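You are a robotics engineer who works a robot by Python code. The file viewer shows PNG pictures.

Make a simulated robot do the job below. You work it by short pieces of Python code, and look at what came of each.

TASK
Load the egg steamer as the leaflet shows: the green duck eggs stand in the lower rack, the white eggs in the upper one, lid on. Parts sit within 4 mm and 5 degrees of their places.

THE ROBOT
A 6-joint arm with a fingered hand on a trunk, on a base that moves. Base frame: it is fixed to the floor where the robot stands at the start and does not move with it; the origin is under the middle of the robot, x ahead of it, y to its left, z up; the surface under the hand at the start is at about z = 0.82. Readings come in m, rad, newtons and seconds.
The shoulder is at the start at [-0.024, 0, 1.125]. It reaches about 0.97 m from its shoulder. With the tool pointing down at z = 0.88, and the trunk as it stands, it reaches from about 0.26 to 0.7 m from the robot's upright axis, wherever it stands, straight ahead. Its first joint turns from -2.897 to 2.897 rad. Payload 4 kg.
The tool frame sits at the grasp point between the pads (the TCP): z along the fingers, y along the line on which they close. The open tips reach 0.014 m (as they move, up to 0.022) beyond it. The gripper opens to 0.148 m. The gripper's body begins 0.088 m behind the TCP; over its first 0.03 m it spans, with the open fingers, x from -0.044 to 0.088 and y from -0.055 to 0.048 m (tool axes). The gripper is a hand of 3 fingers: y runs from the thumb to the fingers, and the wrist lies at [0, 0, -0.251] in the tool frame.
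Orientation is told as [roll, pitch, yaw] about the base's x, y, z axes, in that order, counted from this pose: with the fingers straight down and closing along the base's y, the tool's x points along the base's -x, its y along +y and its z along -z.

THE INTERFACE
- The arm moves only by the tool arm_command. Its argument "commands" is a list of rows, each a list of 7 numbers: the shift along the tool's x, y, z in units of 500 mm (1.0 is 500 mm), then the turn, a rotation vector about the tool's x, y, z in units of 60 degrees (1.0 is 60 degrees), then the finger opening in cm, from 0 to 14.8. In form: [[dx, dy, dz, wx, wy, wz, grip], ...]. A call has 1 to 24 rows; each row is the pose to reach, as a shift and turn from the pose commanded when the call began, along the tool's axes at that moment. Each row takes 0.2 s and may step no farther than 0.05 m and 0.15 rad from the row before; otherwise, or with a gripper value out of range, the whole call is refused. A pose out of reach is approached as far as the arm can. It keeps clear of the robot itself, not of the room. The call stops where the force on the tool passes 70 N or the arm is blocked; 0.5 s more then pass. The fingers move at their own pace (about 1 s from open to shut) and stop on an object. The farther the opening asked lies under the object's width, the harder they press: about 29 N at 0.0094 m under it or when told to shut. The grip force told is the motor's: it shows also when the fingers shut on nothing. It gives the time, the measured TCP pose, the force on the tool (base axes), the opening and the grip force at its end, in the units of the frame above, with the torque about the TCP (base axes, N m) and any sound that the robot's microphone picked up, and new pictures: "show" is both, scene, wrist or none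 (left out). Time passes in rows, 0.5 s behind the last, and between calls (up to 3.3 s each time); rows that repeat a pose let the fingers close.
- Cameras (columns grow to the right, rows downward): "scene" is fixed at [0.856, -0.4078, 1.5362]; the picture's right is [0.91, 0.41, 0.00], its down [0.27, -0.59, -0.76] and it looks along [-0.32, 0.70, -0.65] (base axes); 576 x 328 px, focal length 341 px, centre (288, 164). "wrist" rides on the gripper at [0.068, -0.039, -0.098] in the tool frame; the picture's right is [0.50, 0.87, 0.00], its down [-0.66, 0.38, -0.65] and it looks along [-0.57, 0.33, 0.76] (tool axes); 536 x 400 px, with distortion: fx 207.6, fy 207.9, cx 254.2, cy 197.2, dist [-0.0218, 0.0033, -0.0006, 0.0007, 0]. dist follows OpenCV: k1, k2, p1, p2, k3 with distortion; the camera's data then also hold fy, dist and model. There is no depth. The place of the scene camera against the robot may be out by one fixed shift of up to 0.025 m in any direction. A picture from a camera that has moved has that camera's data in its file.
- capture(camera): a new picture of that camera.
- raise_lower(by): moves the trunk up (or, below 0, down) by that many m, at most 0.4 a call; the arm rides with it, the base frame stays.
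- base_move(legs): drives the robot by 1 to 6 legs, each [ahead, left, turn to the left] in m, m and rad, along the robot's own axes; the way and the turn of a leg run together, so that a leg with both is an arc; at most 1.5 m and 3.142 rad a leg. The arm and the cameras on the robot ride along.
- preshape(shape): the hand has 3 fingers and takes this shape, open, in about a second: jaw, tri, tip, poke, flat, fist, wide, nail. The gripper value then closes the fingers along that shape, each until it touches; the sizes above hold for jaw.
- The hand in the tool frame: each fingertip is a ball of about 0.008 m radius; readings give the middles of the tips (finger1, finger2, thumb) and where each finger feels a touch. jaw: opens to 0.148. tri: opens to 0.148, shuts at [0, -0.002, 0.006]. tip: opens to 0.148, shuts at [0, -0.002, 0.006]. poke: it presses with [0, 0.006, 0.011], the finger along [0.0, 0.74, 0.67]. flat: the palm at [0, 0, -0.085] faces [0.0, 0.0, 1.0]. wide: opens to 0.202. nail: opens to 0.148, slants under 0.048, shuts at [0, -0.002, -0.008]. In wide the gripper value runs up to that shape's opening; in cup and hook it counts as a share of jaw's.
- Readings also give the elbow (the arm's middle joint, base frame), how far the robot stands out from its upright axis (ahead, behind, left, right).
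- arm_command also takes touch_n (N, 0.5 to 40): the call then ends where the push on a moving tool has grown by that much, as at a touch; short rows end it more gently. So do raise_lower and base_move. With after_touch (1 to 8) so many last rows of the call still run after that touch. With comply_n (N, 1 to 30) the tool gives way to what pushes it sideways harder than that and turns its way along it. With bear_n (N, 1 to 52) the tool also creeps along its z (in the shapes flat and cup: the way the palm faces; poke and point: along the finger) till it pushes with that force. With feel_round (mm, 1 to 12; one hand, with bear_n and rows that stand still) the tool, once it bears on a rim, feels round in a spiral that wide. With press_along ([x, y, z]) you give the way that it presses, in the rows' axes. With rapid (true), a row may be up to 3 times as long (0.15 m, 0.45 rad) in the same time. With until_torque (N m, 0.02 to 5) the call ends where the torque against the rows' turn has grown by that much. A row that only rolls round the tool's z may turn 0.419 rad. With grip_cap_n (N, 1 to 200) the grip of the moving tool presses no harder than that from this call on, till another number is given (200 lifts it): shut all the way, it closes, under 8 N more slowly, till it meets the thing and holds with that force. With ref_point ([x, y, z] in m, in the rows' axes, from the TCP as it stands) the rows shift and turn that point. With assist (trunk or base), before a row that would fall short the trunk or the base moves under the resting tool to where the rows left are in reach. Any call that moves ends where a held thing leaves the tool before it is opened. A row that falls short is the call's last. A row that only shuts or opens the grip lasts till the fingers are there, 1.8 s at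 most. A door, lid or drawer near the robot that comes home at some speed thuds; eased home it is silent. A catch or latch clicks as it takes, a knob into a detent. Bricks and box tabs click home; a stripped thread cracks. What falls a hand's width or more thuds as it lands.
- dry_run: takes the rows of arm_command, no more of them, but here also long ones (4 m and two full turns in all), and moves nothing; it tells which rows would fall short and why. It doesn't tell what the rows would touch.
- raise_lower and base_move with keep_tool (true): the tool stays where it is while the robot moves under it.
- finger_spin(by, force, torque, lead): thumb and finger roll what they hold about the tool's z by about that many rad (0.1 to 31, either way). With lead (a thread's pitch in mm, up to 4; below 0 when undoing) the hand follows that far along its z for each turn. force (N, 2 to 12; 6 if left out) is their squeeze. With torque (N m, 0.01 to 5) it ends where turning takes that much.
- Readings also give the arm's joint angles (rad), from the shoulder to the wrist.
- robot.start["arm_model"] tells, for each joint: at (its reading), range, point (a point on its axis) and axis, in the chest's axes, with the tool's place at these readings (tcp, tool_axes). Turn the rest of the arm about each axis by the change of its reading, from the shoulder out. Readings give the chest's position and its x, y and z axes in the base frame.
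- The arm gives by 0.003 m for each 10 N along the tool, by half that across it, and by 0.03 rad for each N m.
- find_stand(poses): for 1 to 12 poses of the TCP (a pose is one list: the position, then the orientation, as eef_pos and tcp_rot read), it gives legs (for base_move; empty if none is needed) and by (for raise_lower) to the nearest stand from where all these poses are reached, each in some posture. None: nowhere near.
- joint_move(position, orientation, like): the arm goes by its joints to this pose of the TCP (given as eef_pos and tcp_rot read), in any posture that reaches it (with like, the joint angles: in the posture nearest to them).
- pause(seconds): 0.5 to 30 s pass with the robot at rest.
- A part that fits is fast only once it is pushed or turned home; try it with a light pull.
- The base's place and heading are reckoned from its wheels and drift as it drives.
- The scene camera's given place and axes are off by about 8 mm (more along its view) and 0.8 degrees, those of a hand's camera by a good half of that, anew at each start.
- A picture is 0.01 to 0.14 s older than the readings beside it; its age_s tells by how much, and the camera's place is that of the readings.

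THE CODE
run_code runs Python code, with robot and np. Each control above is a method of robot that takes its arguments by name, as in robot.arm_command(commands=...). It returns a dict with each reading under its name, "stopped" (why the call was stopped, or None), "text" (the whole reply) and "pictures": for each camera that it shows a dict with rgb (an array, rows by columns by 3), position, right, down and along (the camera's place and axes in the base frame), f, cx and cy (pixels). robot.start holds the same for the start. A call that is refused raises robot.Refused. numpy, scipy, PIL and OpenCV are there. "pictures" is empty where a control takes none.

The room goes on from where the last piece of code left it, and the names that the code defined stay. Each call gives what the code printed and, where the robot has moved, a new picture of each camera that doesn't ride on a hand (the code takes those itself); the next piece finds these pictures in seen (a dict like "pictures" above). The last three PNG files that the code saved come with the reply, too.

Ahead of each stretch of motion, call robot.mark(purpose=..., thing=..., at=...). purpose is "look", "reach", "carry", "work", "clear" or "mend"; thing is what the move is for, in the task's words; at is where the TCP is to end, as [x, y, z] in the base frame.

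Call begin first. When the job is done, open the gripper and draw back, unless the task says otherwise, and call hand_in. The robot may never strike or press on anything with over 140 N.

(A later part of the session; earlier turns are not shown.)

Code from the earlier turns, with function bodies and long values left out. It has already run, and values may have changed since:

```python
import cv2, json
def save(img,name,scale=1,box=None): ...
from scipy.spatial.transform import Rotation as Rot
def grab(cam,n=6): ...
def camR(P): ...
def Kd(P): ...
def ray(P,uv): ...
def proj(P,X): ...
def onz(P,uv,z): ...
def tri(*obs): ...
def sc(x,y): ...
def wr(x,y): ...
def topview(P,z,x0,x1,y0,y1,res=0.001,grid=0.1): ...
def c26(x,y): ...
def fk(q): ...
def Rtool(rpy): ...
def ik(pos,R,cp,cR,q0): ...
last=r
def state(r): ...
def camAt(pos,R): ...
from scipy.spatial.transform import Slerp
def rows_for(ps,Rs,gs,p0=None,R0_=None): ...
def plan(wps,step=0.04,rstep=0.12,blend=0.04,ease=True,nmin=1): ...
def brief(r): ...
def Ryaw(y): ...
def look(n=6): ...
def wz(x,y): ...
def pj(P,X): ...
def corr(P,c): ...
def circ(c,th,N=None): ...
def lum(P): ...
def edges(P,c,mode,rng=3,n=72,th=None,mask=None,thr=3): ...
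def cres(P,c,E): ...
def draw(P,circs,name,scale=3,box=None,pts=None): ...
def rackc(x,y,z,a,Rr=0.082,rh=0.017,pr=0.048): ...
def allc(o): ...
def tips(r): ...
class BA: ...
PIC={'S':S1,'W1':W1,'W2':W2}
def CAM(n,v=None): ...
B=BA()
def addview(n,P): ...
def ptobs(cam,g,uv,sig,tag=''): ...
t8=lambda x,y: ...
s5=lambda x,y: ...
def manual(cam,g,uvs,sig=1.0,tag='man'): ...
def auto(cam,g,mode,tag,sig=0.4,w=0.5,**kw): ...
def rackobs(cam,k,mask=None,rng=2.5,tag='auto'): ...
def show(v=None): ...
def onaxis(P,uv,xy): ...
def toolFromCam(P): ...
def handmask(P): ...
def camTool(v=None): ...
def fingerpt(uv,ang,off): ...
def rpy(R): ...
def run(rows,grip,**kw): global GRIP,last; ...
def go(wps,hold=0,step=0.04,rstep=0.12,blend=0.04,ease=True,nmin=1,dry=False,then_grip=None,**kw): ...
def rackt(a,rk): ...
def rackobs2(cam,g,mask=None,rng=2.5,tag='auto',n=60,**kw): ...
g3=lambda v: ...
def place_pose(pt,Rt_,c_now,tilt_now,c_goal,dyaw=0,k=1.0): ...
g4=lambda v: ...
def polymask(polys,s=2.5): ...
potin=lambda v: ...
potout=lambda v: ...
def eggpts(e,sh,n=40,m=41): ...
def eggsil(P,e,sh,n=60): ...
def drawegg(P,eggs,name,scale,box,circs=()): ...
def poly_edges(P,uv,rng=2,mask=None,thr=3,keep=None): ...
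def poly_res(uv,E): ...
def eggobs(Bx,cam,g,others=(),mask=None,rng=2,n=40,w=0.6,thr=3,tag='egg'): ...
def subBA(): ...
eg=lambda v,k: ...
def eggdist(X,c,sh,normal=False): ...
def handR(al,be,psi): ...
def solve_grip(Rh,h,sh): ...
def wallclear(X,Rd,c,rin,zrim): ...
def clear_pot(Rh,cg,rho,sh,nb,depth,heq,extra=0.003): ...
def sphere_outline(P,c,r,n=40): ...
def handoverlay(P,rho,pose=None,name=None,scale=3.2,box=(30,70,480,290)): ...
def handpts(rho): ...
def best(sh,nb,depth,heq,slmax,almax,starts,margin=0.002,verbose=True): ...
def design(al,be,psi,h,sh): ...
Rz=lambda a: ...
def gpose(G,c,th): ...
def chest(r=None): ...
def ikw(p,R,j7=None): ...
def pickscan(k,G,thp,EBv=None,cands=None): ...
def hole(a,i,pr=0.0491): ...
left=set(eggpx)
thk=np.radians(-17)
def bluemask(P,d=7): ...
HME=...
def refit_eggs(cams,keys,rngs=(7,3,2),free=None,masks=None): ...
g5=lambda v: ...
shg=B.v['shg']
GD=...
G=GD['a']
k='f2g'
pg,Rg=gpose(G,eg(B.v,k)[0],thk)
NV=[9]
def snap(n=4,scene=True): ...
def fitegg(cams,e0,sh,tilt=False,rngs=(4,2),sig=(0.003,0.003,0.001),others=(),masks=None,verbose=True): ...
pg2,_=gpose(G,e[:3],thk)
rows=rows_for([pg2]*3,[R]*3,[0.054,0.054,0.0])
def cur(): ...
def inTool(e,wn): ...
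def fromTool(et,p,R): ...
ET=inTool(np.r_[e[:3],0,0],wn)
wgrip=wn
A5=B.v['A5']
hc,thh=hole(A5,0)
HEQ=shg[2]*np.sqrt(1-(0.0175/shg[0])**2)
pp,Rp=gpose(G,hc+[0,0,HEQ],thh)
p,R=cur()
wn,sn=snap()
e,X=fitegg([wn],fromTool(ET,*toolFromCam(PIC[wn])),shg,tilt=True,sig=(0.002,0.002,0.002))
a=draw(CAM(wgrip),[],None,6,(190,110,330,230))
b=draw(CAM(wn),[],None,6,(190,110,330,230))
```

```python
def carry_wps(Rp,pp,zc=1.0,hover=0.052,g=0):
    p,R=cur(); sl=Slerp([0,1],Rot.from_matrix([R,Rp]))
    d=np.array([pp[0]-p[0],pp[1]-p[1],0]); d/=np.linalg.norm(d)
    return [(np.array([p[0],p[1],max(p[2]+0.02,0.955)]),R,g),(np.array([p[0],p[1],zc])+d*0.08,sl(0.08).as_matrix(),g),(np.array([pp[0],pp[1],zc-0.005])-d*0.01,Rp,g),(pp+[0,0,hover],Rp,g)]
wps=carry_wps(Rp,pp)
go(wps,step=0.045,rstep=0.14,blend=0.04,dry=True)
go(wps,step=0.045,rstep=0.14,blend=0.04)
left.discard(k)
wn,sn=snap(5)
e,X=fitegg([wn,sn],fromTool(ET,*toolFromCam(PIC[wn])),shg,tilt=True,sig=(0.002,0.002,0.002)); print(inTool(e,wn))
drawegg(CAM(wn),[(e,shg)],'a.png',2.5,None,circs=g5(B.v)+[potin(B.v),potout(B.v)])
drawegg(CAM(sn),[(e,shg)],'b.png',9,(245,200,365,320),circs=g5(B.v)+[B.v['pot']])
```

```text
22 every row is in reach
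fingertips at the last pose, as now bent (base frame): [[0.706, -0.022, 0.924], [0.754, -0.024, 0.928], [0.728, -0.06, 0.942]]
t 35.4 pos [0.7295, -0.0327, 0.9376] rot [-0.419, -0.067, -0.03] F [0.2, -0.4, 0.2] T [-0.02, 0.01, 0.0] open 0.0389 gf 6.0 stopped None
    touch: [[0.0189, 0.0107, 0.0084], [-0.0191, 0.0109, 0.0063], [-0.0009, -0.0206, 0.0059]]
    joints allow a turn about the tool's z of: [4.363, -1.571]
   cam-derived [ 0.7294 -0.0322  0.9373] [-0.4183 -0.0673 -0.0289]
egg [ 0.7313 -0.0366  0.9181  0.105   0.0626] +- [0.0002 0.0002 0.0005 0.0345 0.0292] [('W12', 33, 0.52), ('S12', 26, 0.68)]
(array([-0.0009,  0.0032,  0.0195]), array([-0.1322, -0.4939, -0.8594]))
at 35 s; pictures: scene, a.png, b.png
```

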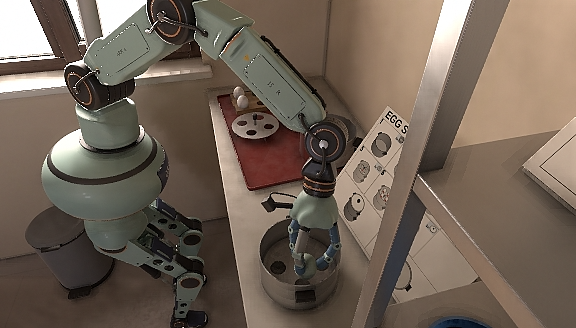

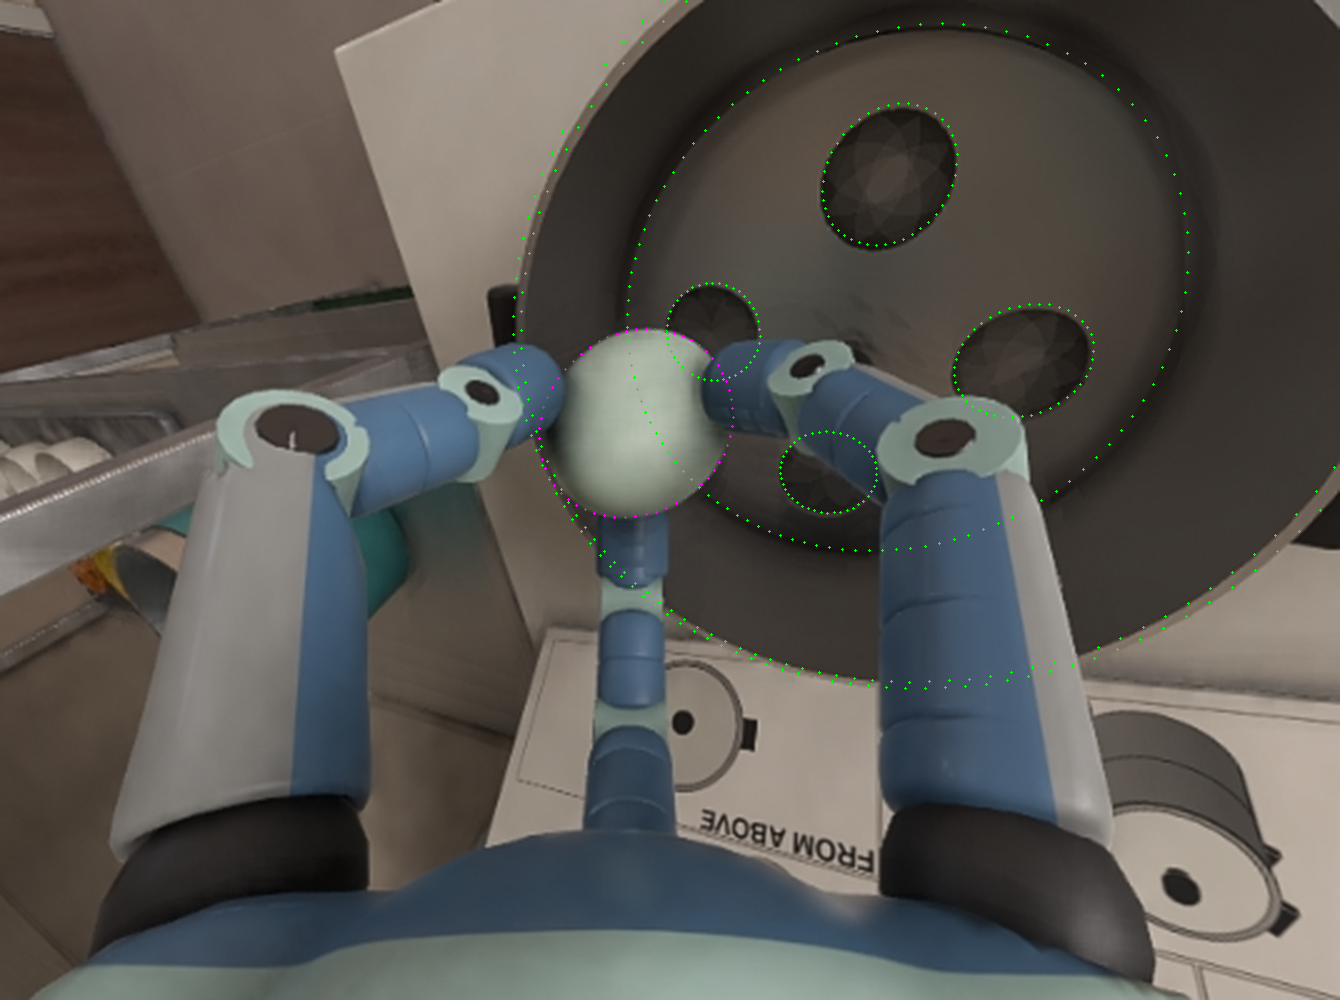

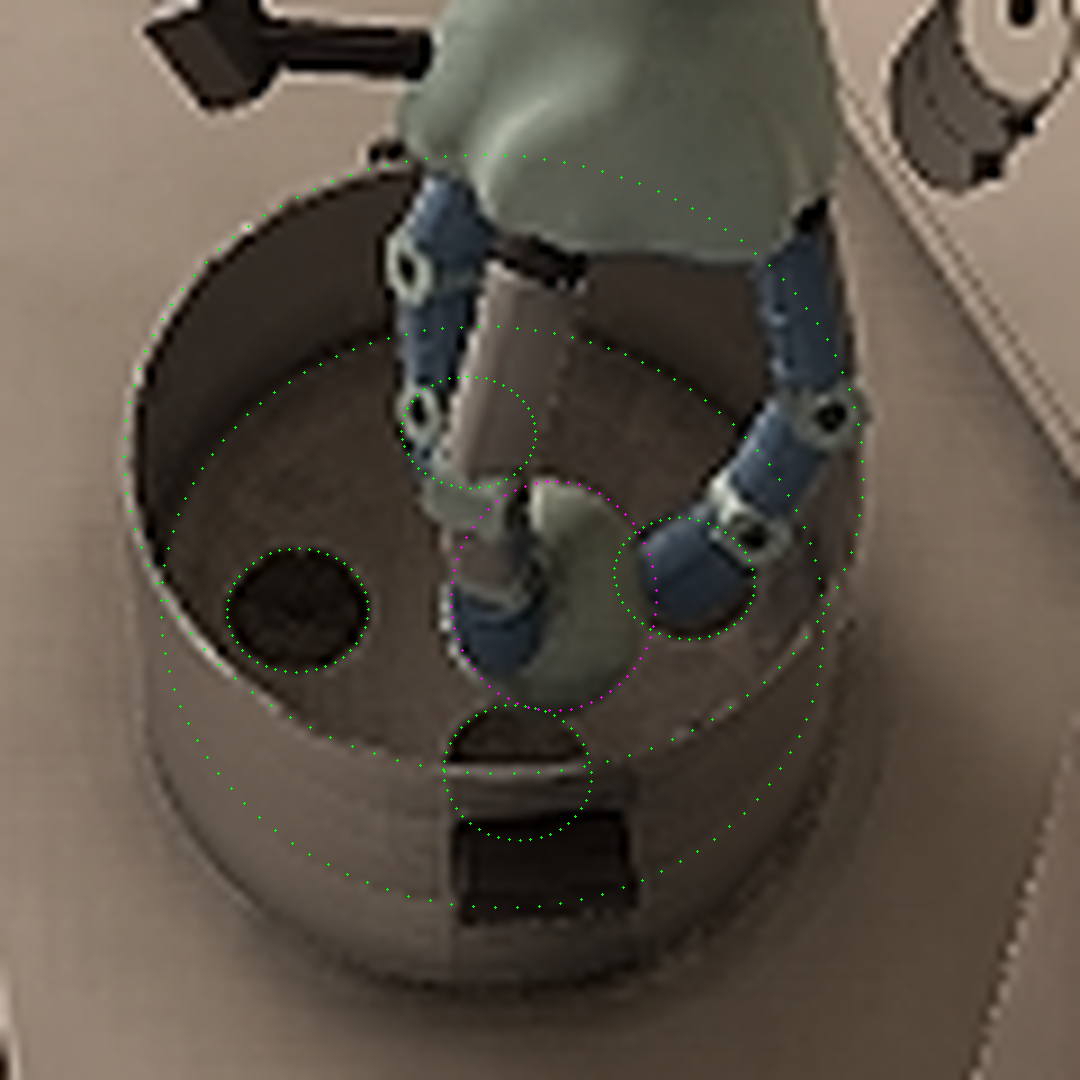

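```python
HMG=polymask([[(205,390),(440,360),(490,335),(560,335),(640,318),(720,335),(860,335),(960,385),(1040,410),(1170,1000),(860,1000),(870,510),(735,450),(680,530),(690,840),(570,840),(590,520),(530,440),(370,530),(385,1000),(80,1000)]])
def localize(wn,rackg,rim=None,holes=(1,2,3,4),mask=None,eggs=(),free_rack=None,rngs=(4,2),verbose=True,rimrng=None):
    X=subBA(); dk='d'+wn; X.add(dk,np.zeros(6),[.001]*3+[.002]*3); m=(HMG if mask is None else mask).copy()
    for e_,s_ in eggs:
        po=pj(CAM(wn),eggsil(CAM(wn),e_,s_)).astype(np.int32); mm=np.zeros_like(m); cv2.fillPoly(mm,[po],1); m|=cv2.dilate(mm,np.ones((9,9),np.uint8))
    fr=[dk]
    if free_rack: X.add(free_rack,B.v[free_rack],[0.001,0.001,0.0003,0.01,0.001,0.001]); fr.append(free_rack)
    def au(g,mode,**kw):
        E=edges(CAM(wn,X.v),g(X.v),mode,mask=m,**kw)
        if len(E)>2: X.obs.append(dict(cam=wn,f=lambda P,v,g=g,E=E:cres(P,g(v),E),sig=0.4,tag='',E=E,w=0.5))
    for rng in rngs:
        X.obs=[]
        for i in holes: au(lambda v,i=i:rackg(v)[i],1,n=30,rng=rng,thr=2)
        if rim: au(rim,1,n=90,rng=rng+1,thr=5)
        X.solve(free=fr)
    B.v[dk]=X.v[dk]
    if verbose: print('d',X.v[dk],[(len(o['E']),round(float(np.std(o['f'](CAM(wn,X.v),X.v))),2)) for o in X.obs], X.v[free_rack] if free_rack else '')
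    return X
def toolpose(wn):
    C=CAM(wn); CT=camTool(); R=camR(C)@camR(CT).T; return np.array(C['position'])-R@CT['position'],R
def rows_rel(pose,ps,Rs,gs): return rows_for(ps,Rs,gs,*pose)
X=localize(wn,g5,potin)
ETn=(np.array([-0.0008,0.0032,0.0195]),ET[1])
p,R=toolpose(wn); print(p,rpy(R)); ec=p+R@ETn[0]; print('egg',ec,'hole',hc)
def place_target(ETn,hc,heq,Rp):
    return np.array(hc)+[0,0,heq]-Rp@ETn[0]
print('axis at Rp',Rp@ETn[1])
pf=place_target(ETn,hc,HEQ,Rp)
P_,Rd_,_=handpts(0.0278); Xh=P_@Rp.T+pf; print('wall clear',wallclear(Xh,Rd_,B.v['pot'],0.0861,0.9146).min())
ps=[pf+[0,0,z] for z in (0.046,0.034,0.02,0.010)]
run(rows_rel((p,R),ps,[Rp]*4,[0]*4),0)
wn,sn=snap(5)
X=localize(wn,g5,potin); p,R=toolpose(wn); ec=p+R@ETn[0]; print('egg-hole',(ec-hc)*1000,'axis',R@ETn[1])
drawegg(CAM(wn),[(ec,shg)],'a.png',2.5,None,circs=g5(B.v)+[potin(B.v),potout(B.v)])
drawegg(CAM(sn),[(ec,shg)],'b.png',9,(245,200,365,320))
```

```text
d [ 0.0003 -0.0011 -0.0005 -0.0007  0.0009 -0.0002] [(14, 0.23), (12, 0.33), (21, 0.3), (30, 0.23), (37, 1.39)] 
[ 0.7282 -0.0319  0.9369] [-0.4168 -0.0676 -0.0271]
egg [ 0.7302 -0.0369  0.9178] hole [ 0.7268 -0.0404  0.8477]
axis at Rp [-0.0011  0.0025  1.    ]
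wall clear 0.005957516994575893
t 36.6 pos [0.7249, -0.0369, 0.8962] rot [-0.414, -0.074, -0.038] F [0.0, -1.1, -0.5] T [-0.01, 0.05, 0.03] open 0.0389 gf 6.1 stopped None
    touch: [[0.0194, 0.0109, 0.0073], [-0.0185, 0.0111, 0.0071], [-0.0012, -0.0214, 0.0063]]
    joints allow a turn about the tool's z of: [4.189, -1.571]
   cam-derived [ 0.7248 -0.0365  0.8952] [-0.4138 -0.0747 -0.0376]
d [-0.0005 -0.0013 -0.0002 -0.0013  0.0013 -0.0003] [(21, 0.37), (18, 0.46), (30, 0.47), (29, 1.19)] 
egg-hole [-0.7304 -1.4608 27.1583] axis [-0.0062  0.0017  1.    ]
at 37 s; pictures: scene, a.png, b.png
```

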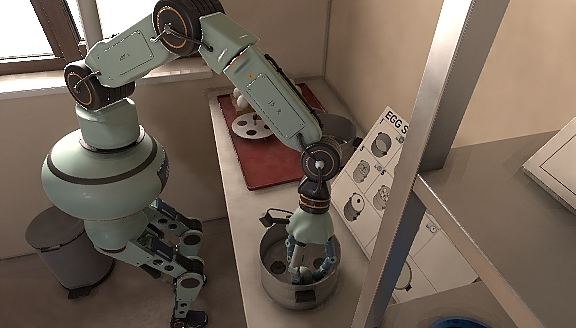

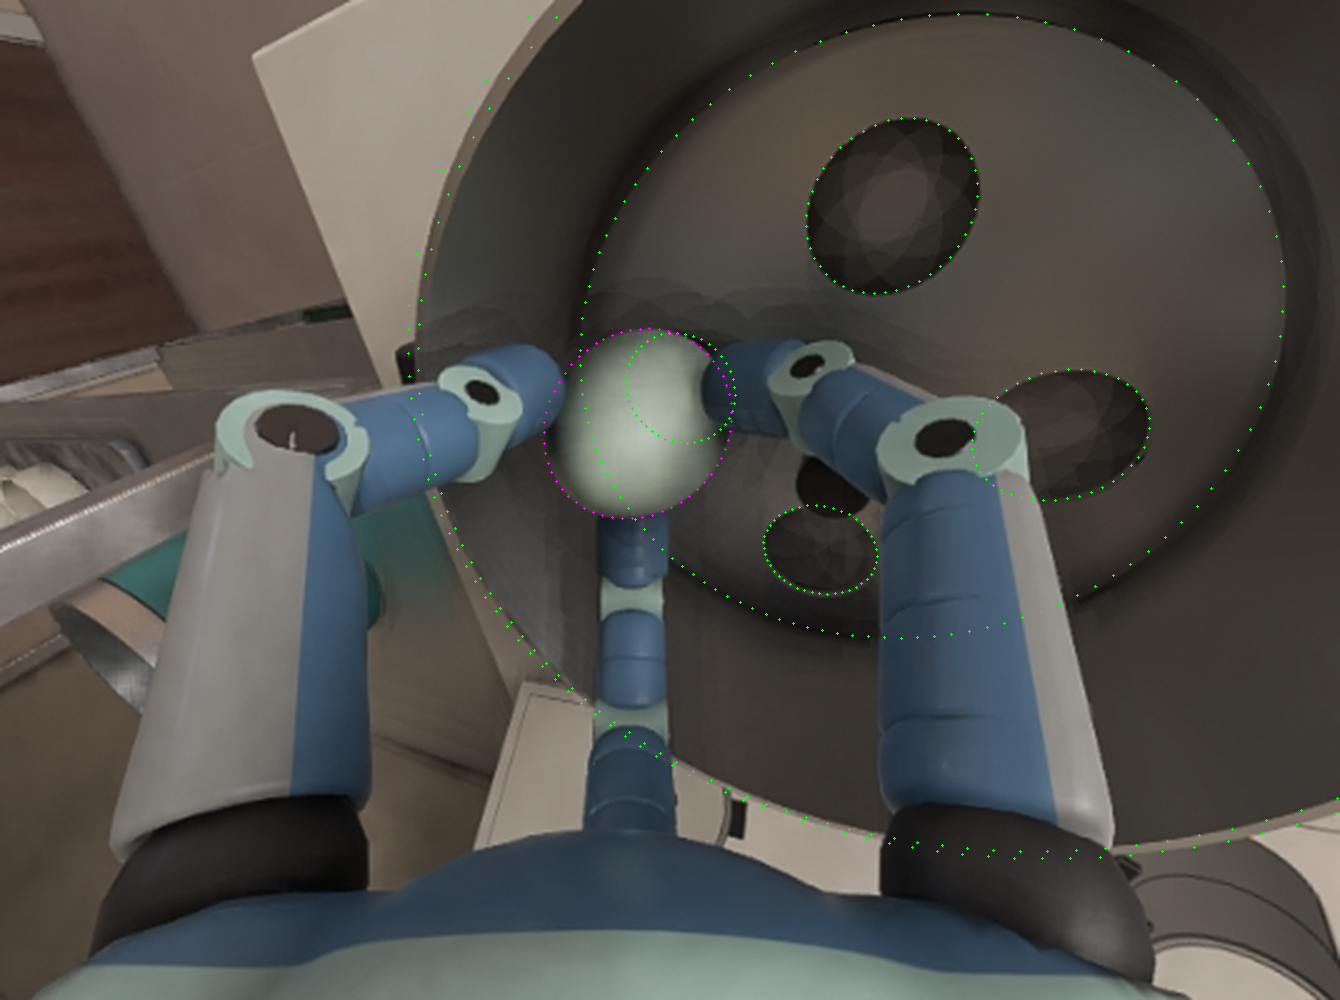

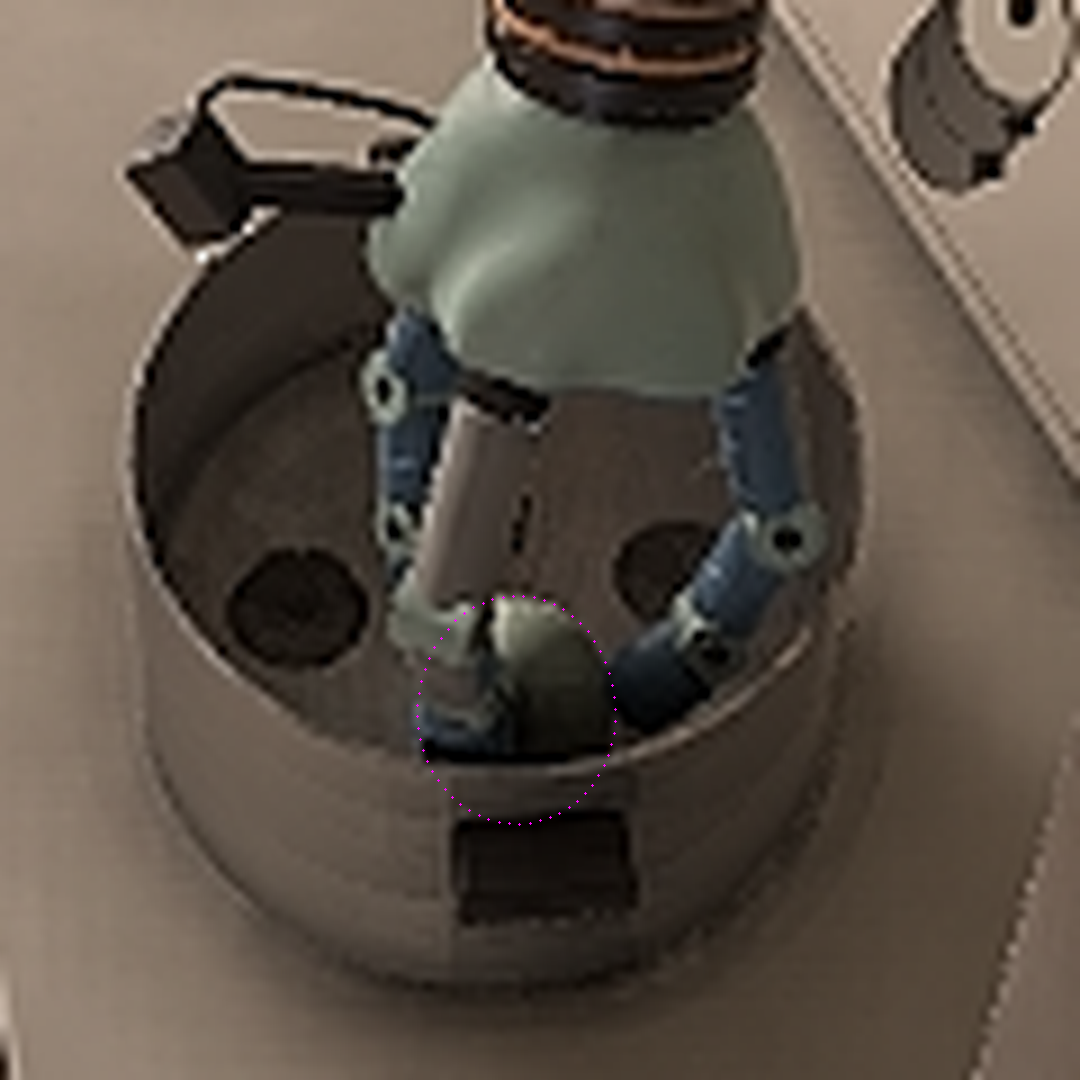

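```python
print(CAM(wn)['position'])
pf=place_target(ETn,hc,HEQ,Rp)
ps=[pf+[0,0,z] for z in (0.006,0.003,0.001,-0.001,-0.003)]
run(rows_rel((p,R),ps,[Rp]*5,[0]*5),0,touch_n=2)
wn,sn=snap(5)
X=localize(wn,g5,potin); p,R=toolpose(wn); ec=p+R@ETn[0]; print('egg-hole',(ec-hc)*1000,'axis',R@ETn[1])
e,_=fitegg([wn],ec,shg,sig=(0.002,0.002,0.001)); print((e[:3]-hc)*1000)
drawegg(CAM(wn),[(ec,shg)],'a.png',2.5,None,circs=g5(B.v)+[potin(B.v),potout(B.v)])
```

```text
[ 0.6525 -0.0281  0.9933]
t 38.1 pos [0.7257, -0.0354, 0.8866] rot [-0.411, -0.068, -0.031] F [0.0, -0.1, 1.1] T [0.0, -0.02, -0.02] open 0.0387 gf 5.7 stopped stopped in row 5: the force on the tool changed by as much as was asked; the commanded pose now lies on the row's line, as far along as the tool got
    touch: [[0.0174, 0.0107, 0.0071], [-0.0189, 0.0106, 0.0071], [-0.0013, -0.0215, 0.0057]]
    joints allow a turn about the tool's z of: [4.189, -1.571]
    stopped in row 5: the force on the tool changed by as much as was asked; the commanded pose now lies on the row's line, as far along as the tool got
   cam-derived [ 0.7261 -0.0346  0.8865] [-0.4114 -0.0688 -0.0311]
d [ 0.0005 -0.0016  0.0004  0.0001  0.0003 -0.0002] [(24, 0.5), (11, 0.64), (14, 1.16), (30, 0.46)] 
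egg-hole [ 0.596   1.2397 18.3023] axis [0.0002 0.001  1.    ]
egg [ 0.728  -0.0393  0.8654  0.      0.    ] +- [0.0003 0.0002 0.0005 0.0001 0.0001] [('W14', 29, 0.55)]
[ 1.19    1.0959 17.6407]
at 38 s; pictures: scene, a.png
```

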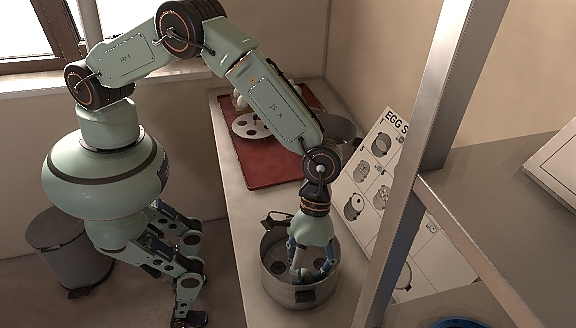

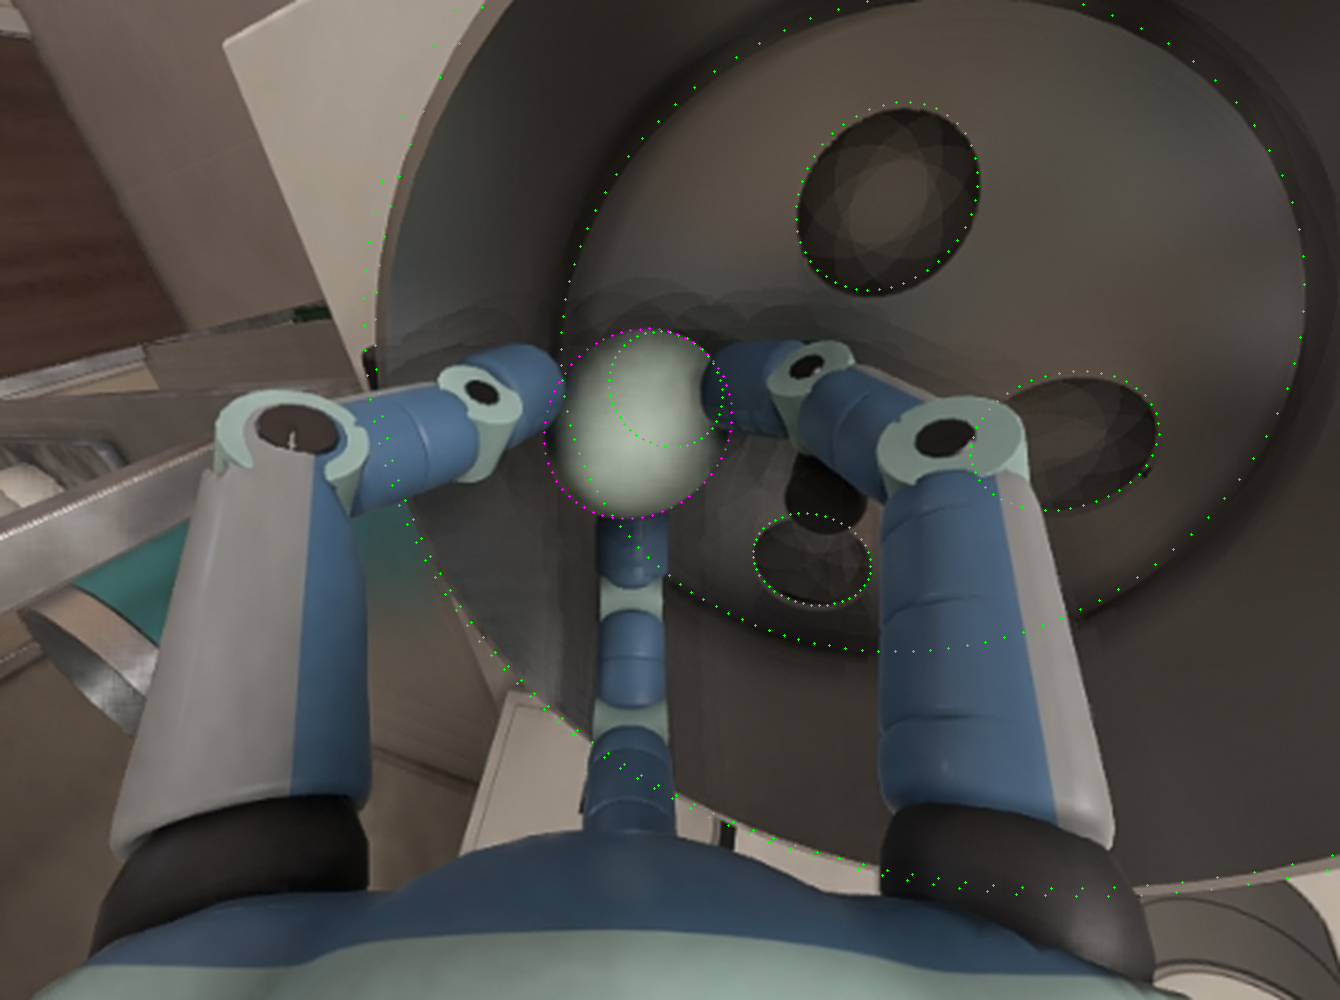

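```python
def release(opening,thing,rise=(0.008,0.025,0.05,0.07),op2=None):
    p,R=cur(); robot.mark(purpose='clear',thing=thing,at=[float(p[0]),float(p[1]),float(p[2]+rise[-1])])
    ps=[p]+[p+[0,0,z] for z in rise]; gs=[opening]*len(ps)
    if op2: gs[-1]=op2
    return run(rows_for(ps,[R]*len(ps),gs,p,R),gs[-1])
release(0.046,'green duck egg',op2=0.05)
wn,sn=snap(6)
B.v['A6']=B.v['A5'].copy(); g6=lambda v:rackt(v['A6'],v['rk'])
X=localize(wn,g6,potin,holes=(2,3,4),free_rack='A6',eggs=[(ec,shg)]); B.v['A6']=X.v['A6']
hc6,_=hole(B.v['A6'],0)
e,X=fitegg([wn,sn],hc6+[0,0,HEQ],shg,tilt=True,sig=(0.001,0.001,0.001),masks={wn:HMG&0|bluemask(PIC[wn])}); print((e[:3]-hc6)*1000,np.degrees(e[3:]))
drawegg(CAM(wn),[(e,shg)],'a.png',4,(150,0,500,290),circs=g6(B.v)+[potin(B.v)])
drawegg(CAM(sn),[(e,shg)],'b.png',9,(245,200,365,320))
```

```text
t 40.0 pos [0.7263, -0.0351, 0.9554] rot [-0.408, -0.069, -0.031] F [0.7, -0.7, 0.1] T [-0.01, 0.02, 0.01] open 0.0498 gf 0.2 stopped None
    joints allow a turn about the tool's z of: [4.363, -1.571]
   cam-derived [ 0.7263 -0.0346  0.9559] [-0.4096 -0.0687 -0.0311]
d [-0.0006 -0.0019 -0.0006  0.0003 -0.0007 -0.0005] [(7, 0.21), (20, 0.34), (30, 0.2), (47, 0.16)] [ 0.7025  0.0013  0.8478 -1.0441  0.0001  0.0028]
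egg [ 0.7274 -0.0408  0.867   0.0462 -0.0063] +- [0.0002 0.0003 0.0006 0.0373 0.0289] [('W15', 35, 0.54), ('S15', 22, 0.38)]
[ 0.2557  0.3329 19.1647] [ 2.6452 -0.3604]
at 40 s; pictures: scene, a.png, b.png
```

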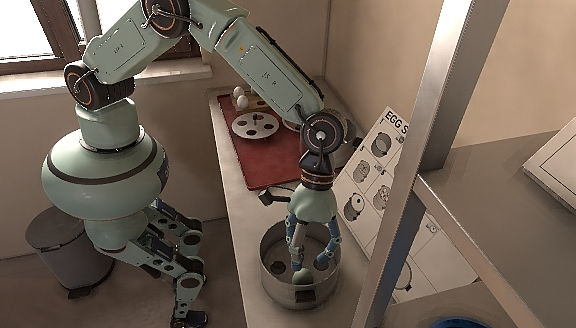

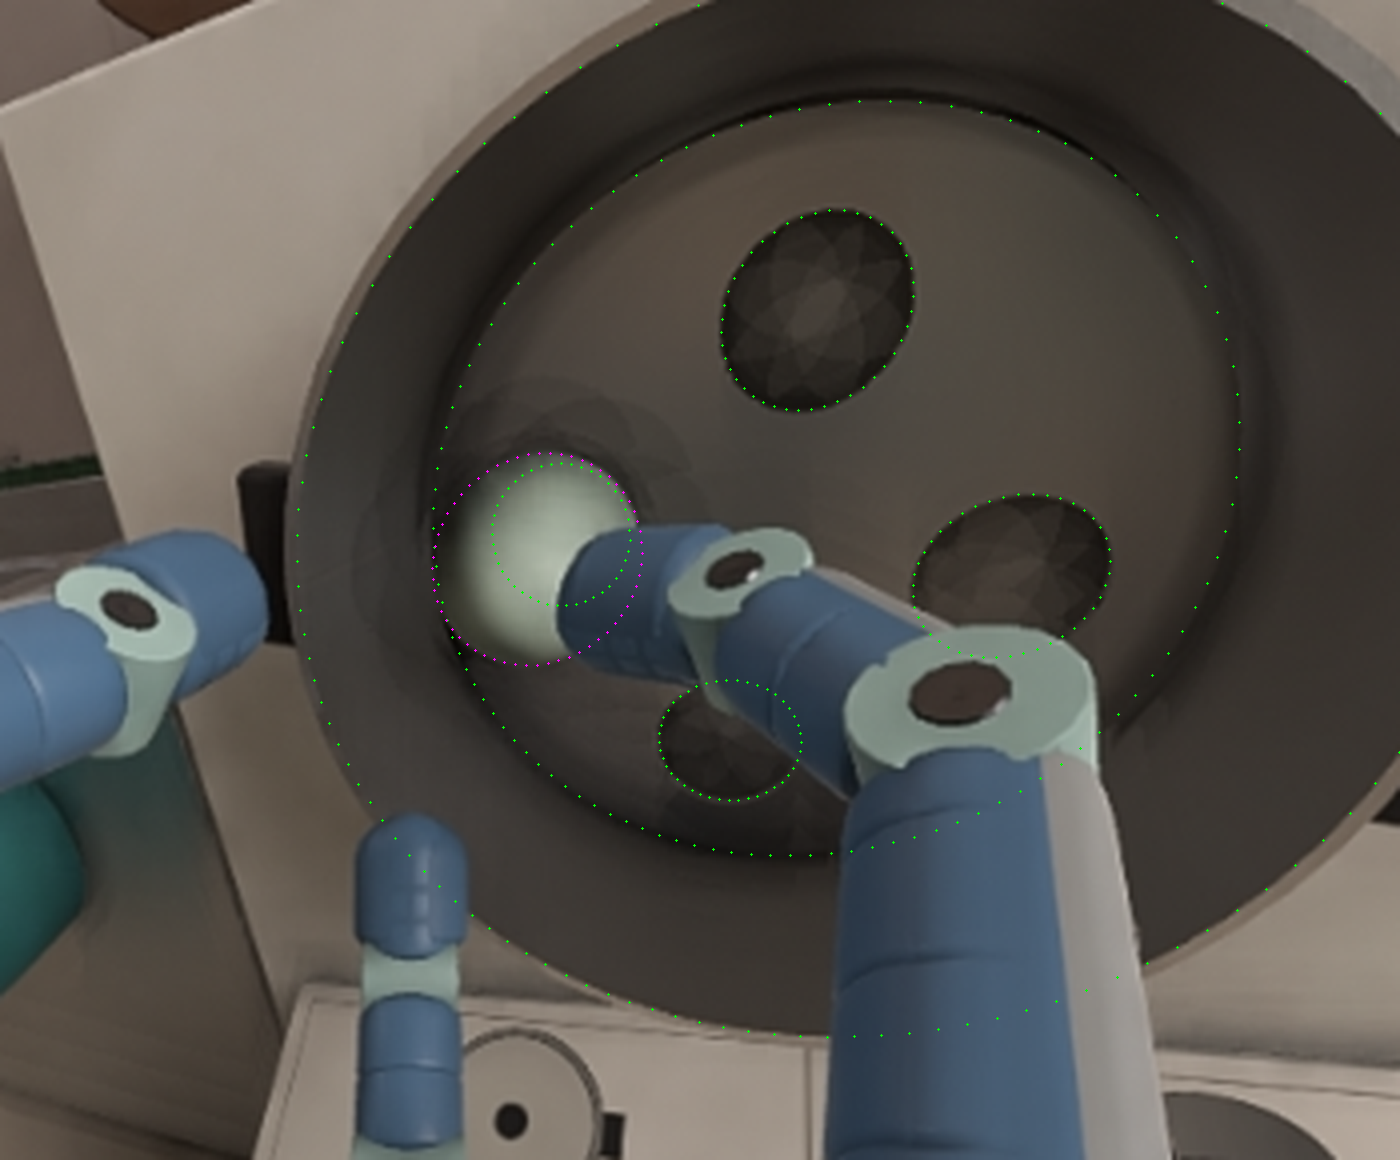

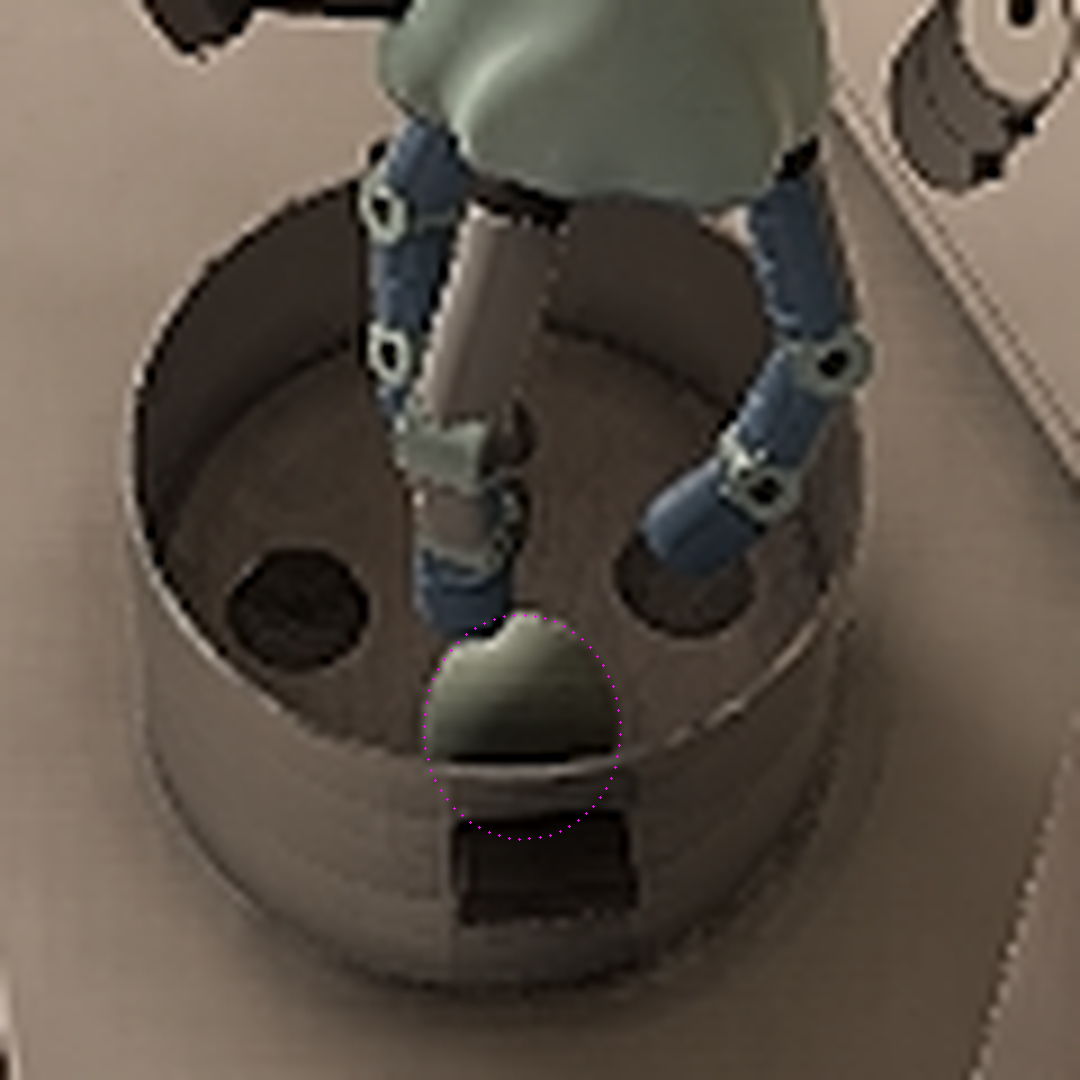

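```python
PLACED={0:(np.r_[hc6+[0,0,HEQ]],shg)}
def goto_egg(k,G,th,thing,op=0.056,zc=1.0,zmid=None,dry=False,via=None):
    pg,Rg=gpose(G,eg(B.v,k)[0],th)
    p,R=cur(); sl=Slerp([0,1],Rot.from_matrix([R,Rg])); d=np.array([pg[0]-p[0],pg[1]-p[1],0]); d/=np.linalg.norm(d)
    Rfirst=sl(0.1).as_matrix()
    wps=[(np.array([p[0],p[1],max(zc,p[2]+0.01)])+d*0.07,Rfirst,op)]+(via or [])+[(np.array([pg[0],pg[1],0.98])-d*0.04,Rg,op),(pg+[0,0,0.047],Rg,op)]
    print('turn',np.degrees(Rot.from_matrix(R.T@Rg).as_rotvec()),ikw(pg,Rg)[0].round(2))
    go(wps,step=0.045,rstep=0.14,blend=0.05,dry=True)
    if dry: return
    robot.mark(purpose='reach',thing=thing,at=[float(x) for x in pg])
    go(wps,step=0.045,rstep=0.14,blend=0.05); print(last['joint angles'])
def egg_in_view(k,wn):
    e0,sh=eg(B.v,k); oth=[eg(B.v,j) for j in left if j!=k]
    e,X=fitegg([wn],e0,sh,sig=(0.003,0.003,0.0007),others=oth,masks={wn:HME|bluemask(PIC[wn])}); print('  vs model',(e[:3]-e0)*1000); return e
def descend_egg(k,G,th,op=0.054):
    wn,sn=snap(4,False); e=egg_in_view(k,wn); pg,Rg=gpose(G,e[:3],th); p,R=toolpose(wn)
    print('  move',(pg-p)*1000)
    ps=[pg+[0,0,z] for z in (0.036,0.02,0.007,0)]
    run(rows_rel((p,R),ps,[Rg]*4,[op]*4),op)
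    wn,sn=snap(4,False); e0,sh=eg(B.v,k)
    e,X=fitegg([wn],e[:3],sh,sig=(0.003,0.003,0.001)); p,R=toolpose(wn); pg,_=gpose(G,e[:3],th); print('  to go',(pg-p)*1000,'rot err',np.degrees(Rot.from_matrix(R@Rg.T).as_rotvec()))
    drawegg(CAM(wn),[(e,sh)]+[eg(B.v,j) for j in left if j!=k],'a.png',3,(90,20,480,330))
    return e,pg,p,R
k='b2g'; G=GD['a']
_=pickscan(k,G,0,cands=np.radians([-130,-122,-115,-108]))
thk=np.radians(-118)
goto_egg(k,G,thk,'green duck egg')
wn,sn=snap(4); e=egg_in_view(k,wn)
drawegg(CAM(wn),[eg(B.v,j) for j in left],'a.png',2.5,None)
```

```text
th -130 clear 4.5 wall 0.038 q [-0.58  0.92  0.    1.17  0.22  1.25  0.83] err 0.0 elbow hi 1.12
    th -122 clear 12.2 wall 0.034 q [-0.6   0.95  0.    1.12  0.17  1.31  0.73] err 0.0 elbow hi 1.06
    th -115 clear 17.2 wall 0.031 q [-0.62  0.97  0.    1.07  0.13  1.35  0.65] err 0.0 elbow hi 1.02
    th -108 clear 16.0 wall 0.03 q [-0.63  1.    0.    1.03  0.09  1.39  0.57] err 0.0 elbow hi 0.97
turn [ 4.2507 23.1914 53.4139] [-0.61  0.97  0.    1.07  0.15  1.34  0.69]
22 every row is in reach
fingertips at the last pose, as now bent (base frame): [[0.23, 0.703, 0.91], [0.259, 0.652, 0.914], [0.205, 0.657, 0.932]]
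t 45.0 pos [0.2333, 0.6748, 0.9238] rot [-0.417, -0.07, -1.05] F [0.3, -0.7, -1.6] T [0.0, -0.03, -0.03] open 0.0552 gf 0.1 stopped None
    joints allow a turn about the tool's z of: [2.269, -3.665]
   cam-derived [0.2335 0.6754 0.924 ] [-0.4159 -0.0707 -1.0495]
[-0.618, 0.922, 0.0, 1.042, 0.152, 1.426, 0.707]
egg [ 0.2275  0.6676  0.8591  0.     -0.    ] +- [0.0001 0.0003 0.0004 0.0001 0.0001] [('W16', 48, 0.1)]
  vs model [-0.8164 -0.4136 -0.1759]
at 45 s; pictures: scene, a.png
```

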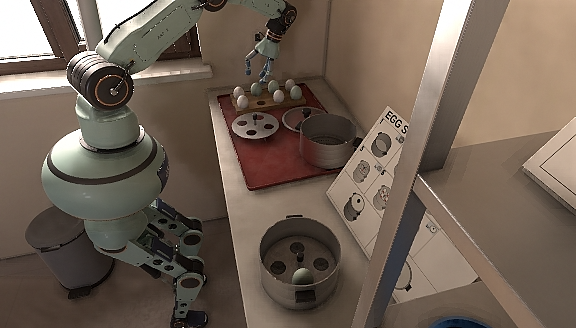

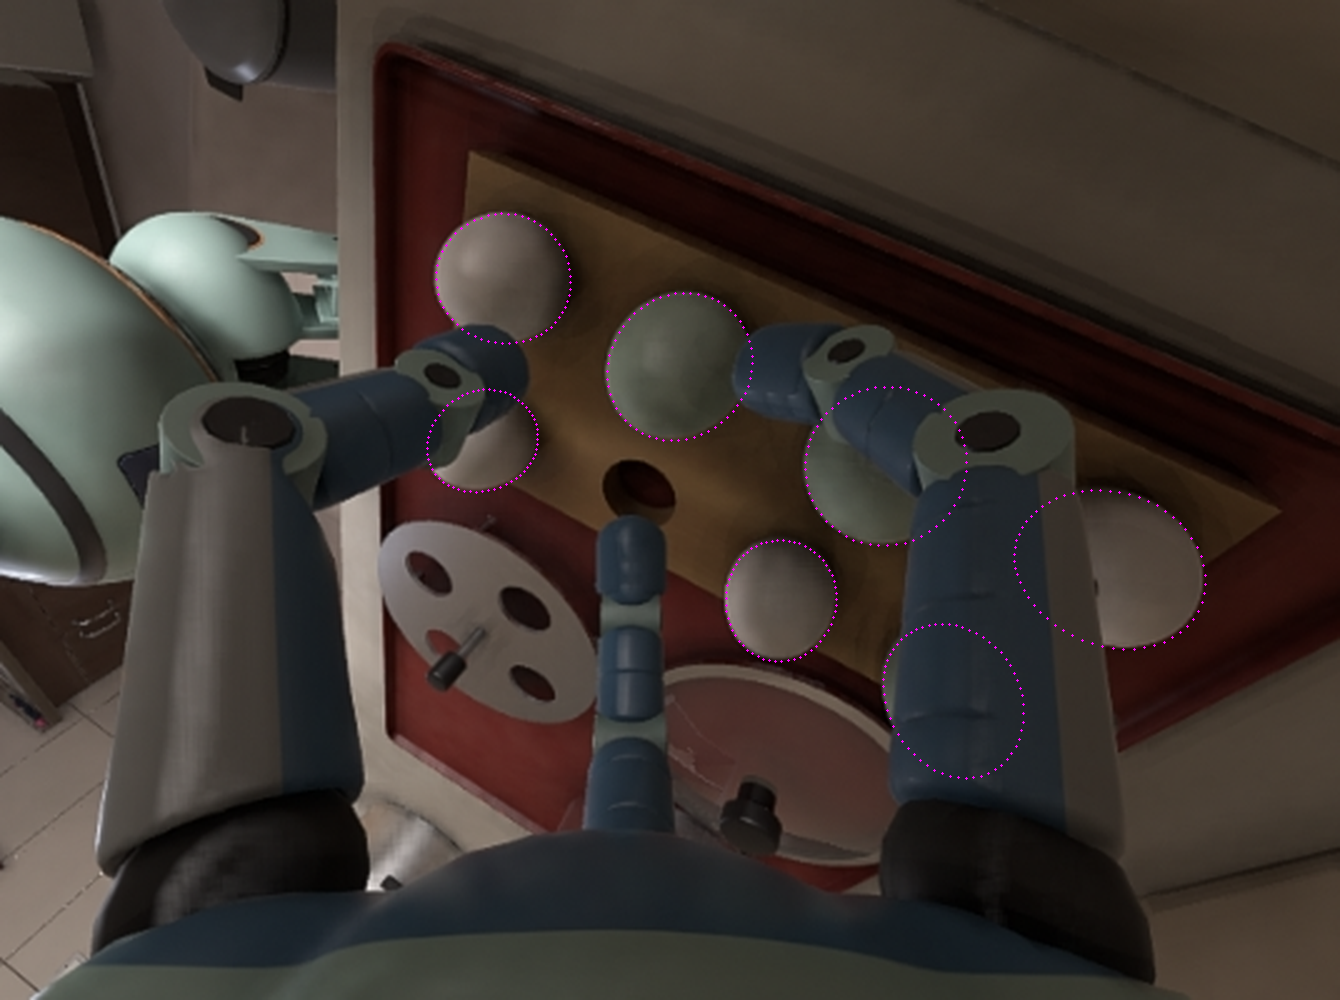

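```python
def grab_egg(k,G,th,op=0.054,cap=6):
    e,pg,p,R=descend_egg(k,G,th,op); sh=eg(B.v,k)[1]
    assert np.linalg.norm(pg-p)<0.004
    n=2 if np.linalg.norm(pg-p)>0.0005 else 0
    run(rows_rel((p,R),[pg if n else p]*(n+1),[R]*(n+1),[op]*n+[0.0]),0.0,grip_cap_n=cap)
    wn,sn=snap(4); p,R=toolpose(wn)
    e2,X=fitegg([wn],e[:3],sh,sig=(0.002,0.002,0.001)); et=inTool(np.r_[e2[:3],0,0],wn)
    e3,X=fitegg([wn],e2[:3],sh,tilt=True,sig=(0.002,0.002,0.001))
    print('  in tool',et,'design',G['Rl'].T@(-G['cg'])+[0,0,0.006],'tilt',np.degrees(e3[3:]))
    drawegg(CAM(wn),[(e2,sh)],'b.png',5,(160,90,360,260))
    return et
ETn=grab_egg(k,G,thk)
```

```text
egg [ 0.2275  0.6676  0.8591 -0.     -0.    ] +- [0.0001 0.0003 0.0004 0.0001 0.0001] [('W17', 48, 0.09)]
  vs model [-0.8167 -0.403  -0.1557]
  move [ -2.3235  -4.9577 -46.4042]
t 46.1 pos [0.2318, 0.6668, 0.8788] rot [-0.414, -0.067, -1.049] F [0.0, 0.2, 0.6] T [-0.01, 0.01, 0.0] open 0.0538 gf 0.1 stopped None
    joints allow a turn about the tool's z of: [2.269, -3.665]
   cam-derived [0.2322 0.6669 0.8781] [-0.4141 -0.068  -1.0478]
egg [ 0.2285  0.6667  0.8583  0.     -0.    ] +- [0.0001 0.0002 0.0003 0.0001 0.0001] [('W18', 51, 0.13)]
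  to go [-0.0566  3.2615 -0.4199] rot err [0.0543 0.0955 0.1799]
t 47.8 pos [0.2315, 0.671, 0.8769] rot [-0.414, -0.067, -1.049] F [0.7, -0.4, -0.4] T [-0.04, 0.0, -0.03] open 0.0388 gf 5.8 stopped None
    mean force: [0.2, 0.01, 0.21]
    touch: [[0.0186, 0.0112, 0.0083], [-0.0173, 0.0117, 0.0071], [-0.0001, -0.0221, 0.0068]]
    joints allow a turn about the tool's z of: [2.269, -3.665]
   cam-derived [0.2313 0.6711 0.8771] [-0.4138 -0.068  -1.0493]
egg [0.2274 0.6669 0.8584 0.     0.    ] +- [0.0001 0.0002 0.0003 0.0001 0.0001] [('W19', 43, 0.31)]
egg [0.2275 0.6668 0.8581 0.0255 0.0106] +- [0.0001 0.0003 0.0005 0.0248 0.0225] [('W19', 44, 0.35)]
  in tool (array([-0.0005,  0.0028,  0.0196]), array([-0.069 , -0.4009, -0.9135])) design [0.0002 0.0028 0.0192] tilt [1.4614 0.61  ]
at 48 s; pictures: scene, a.png, b.png
```

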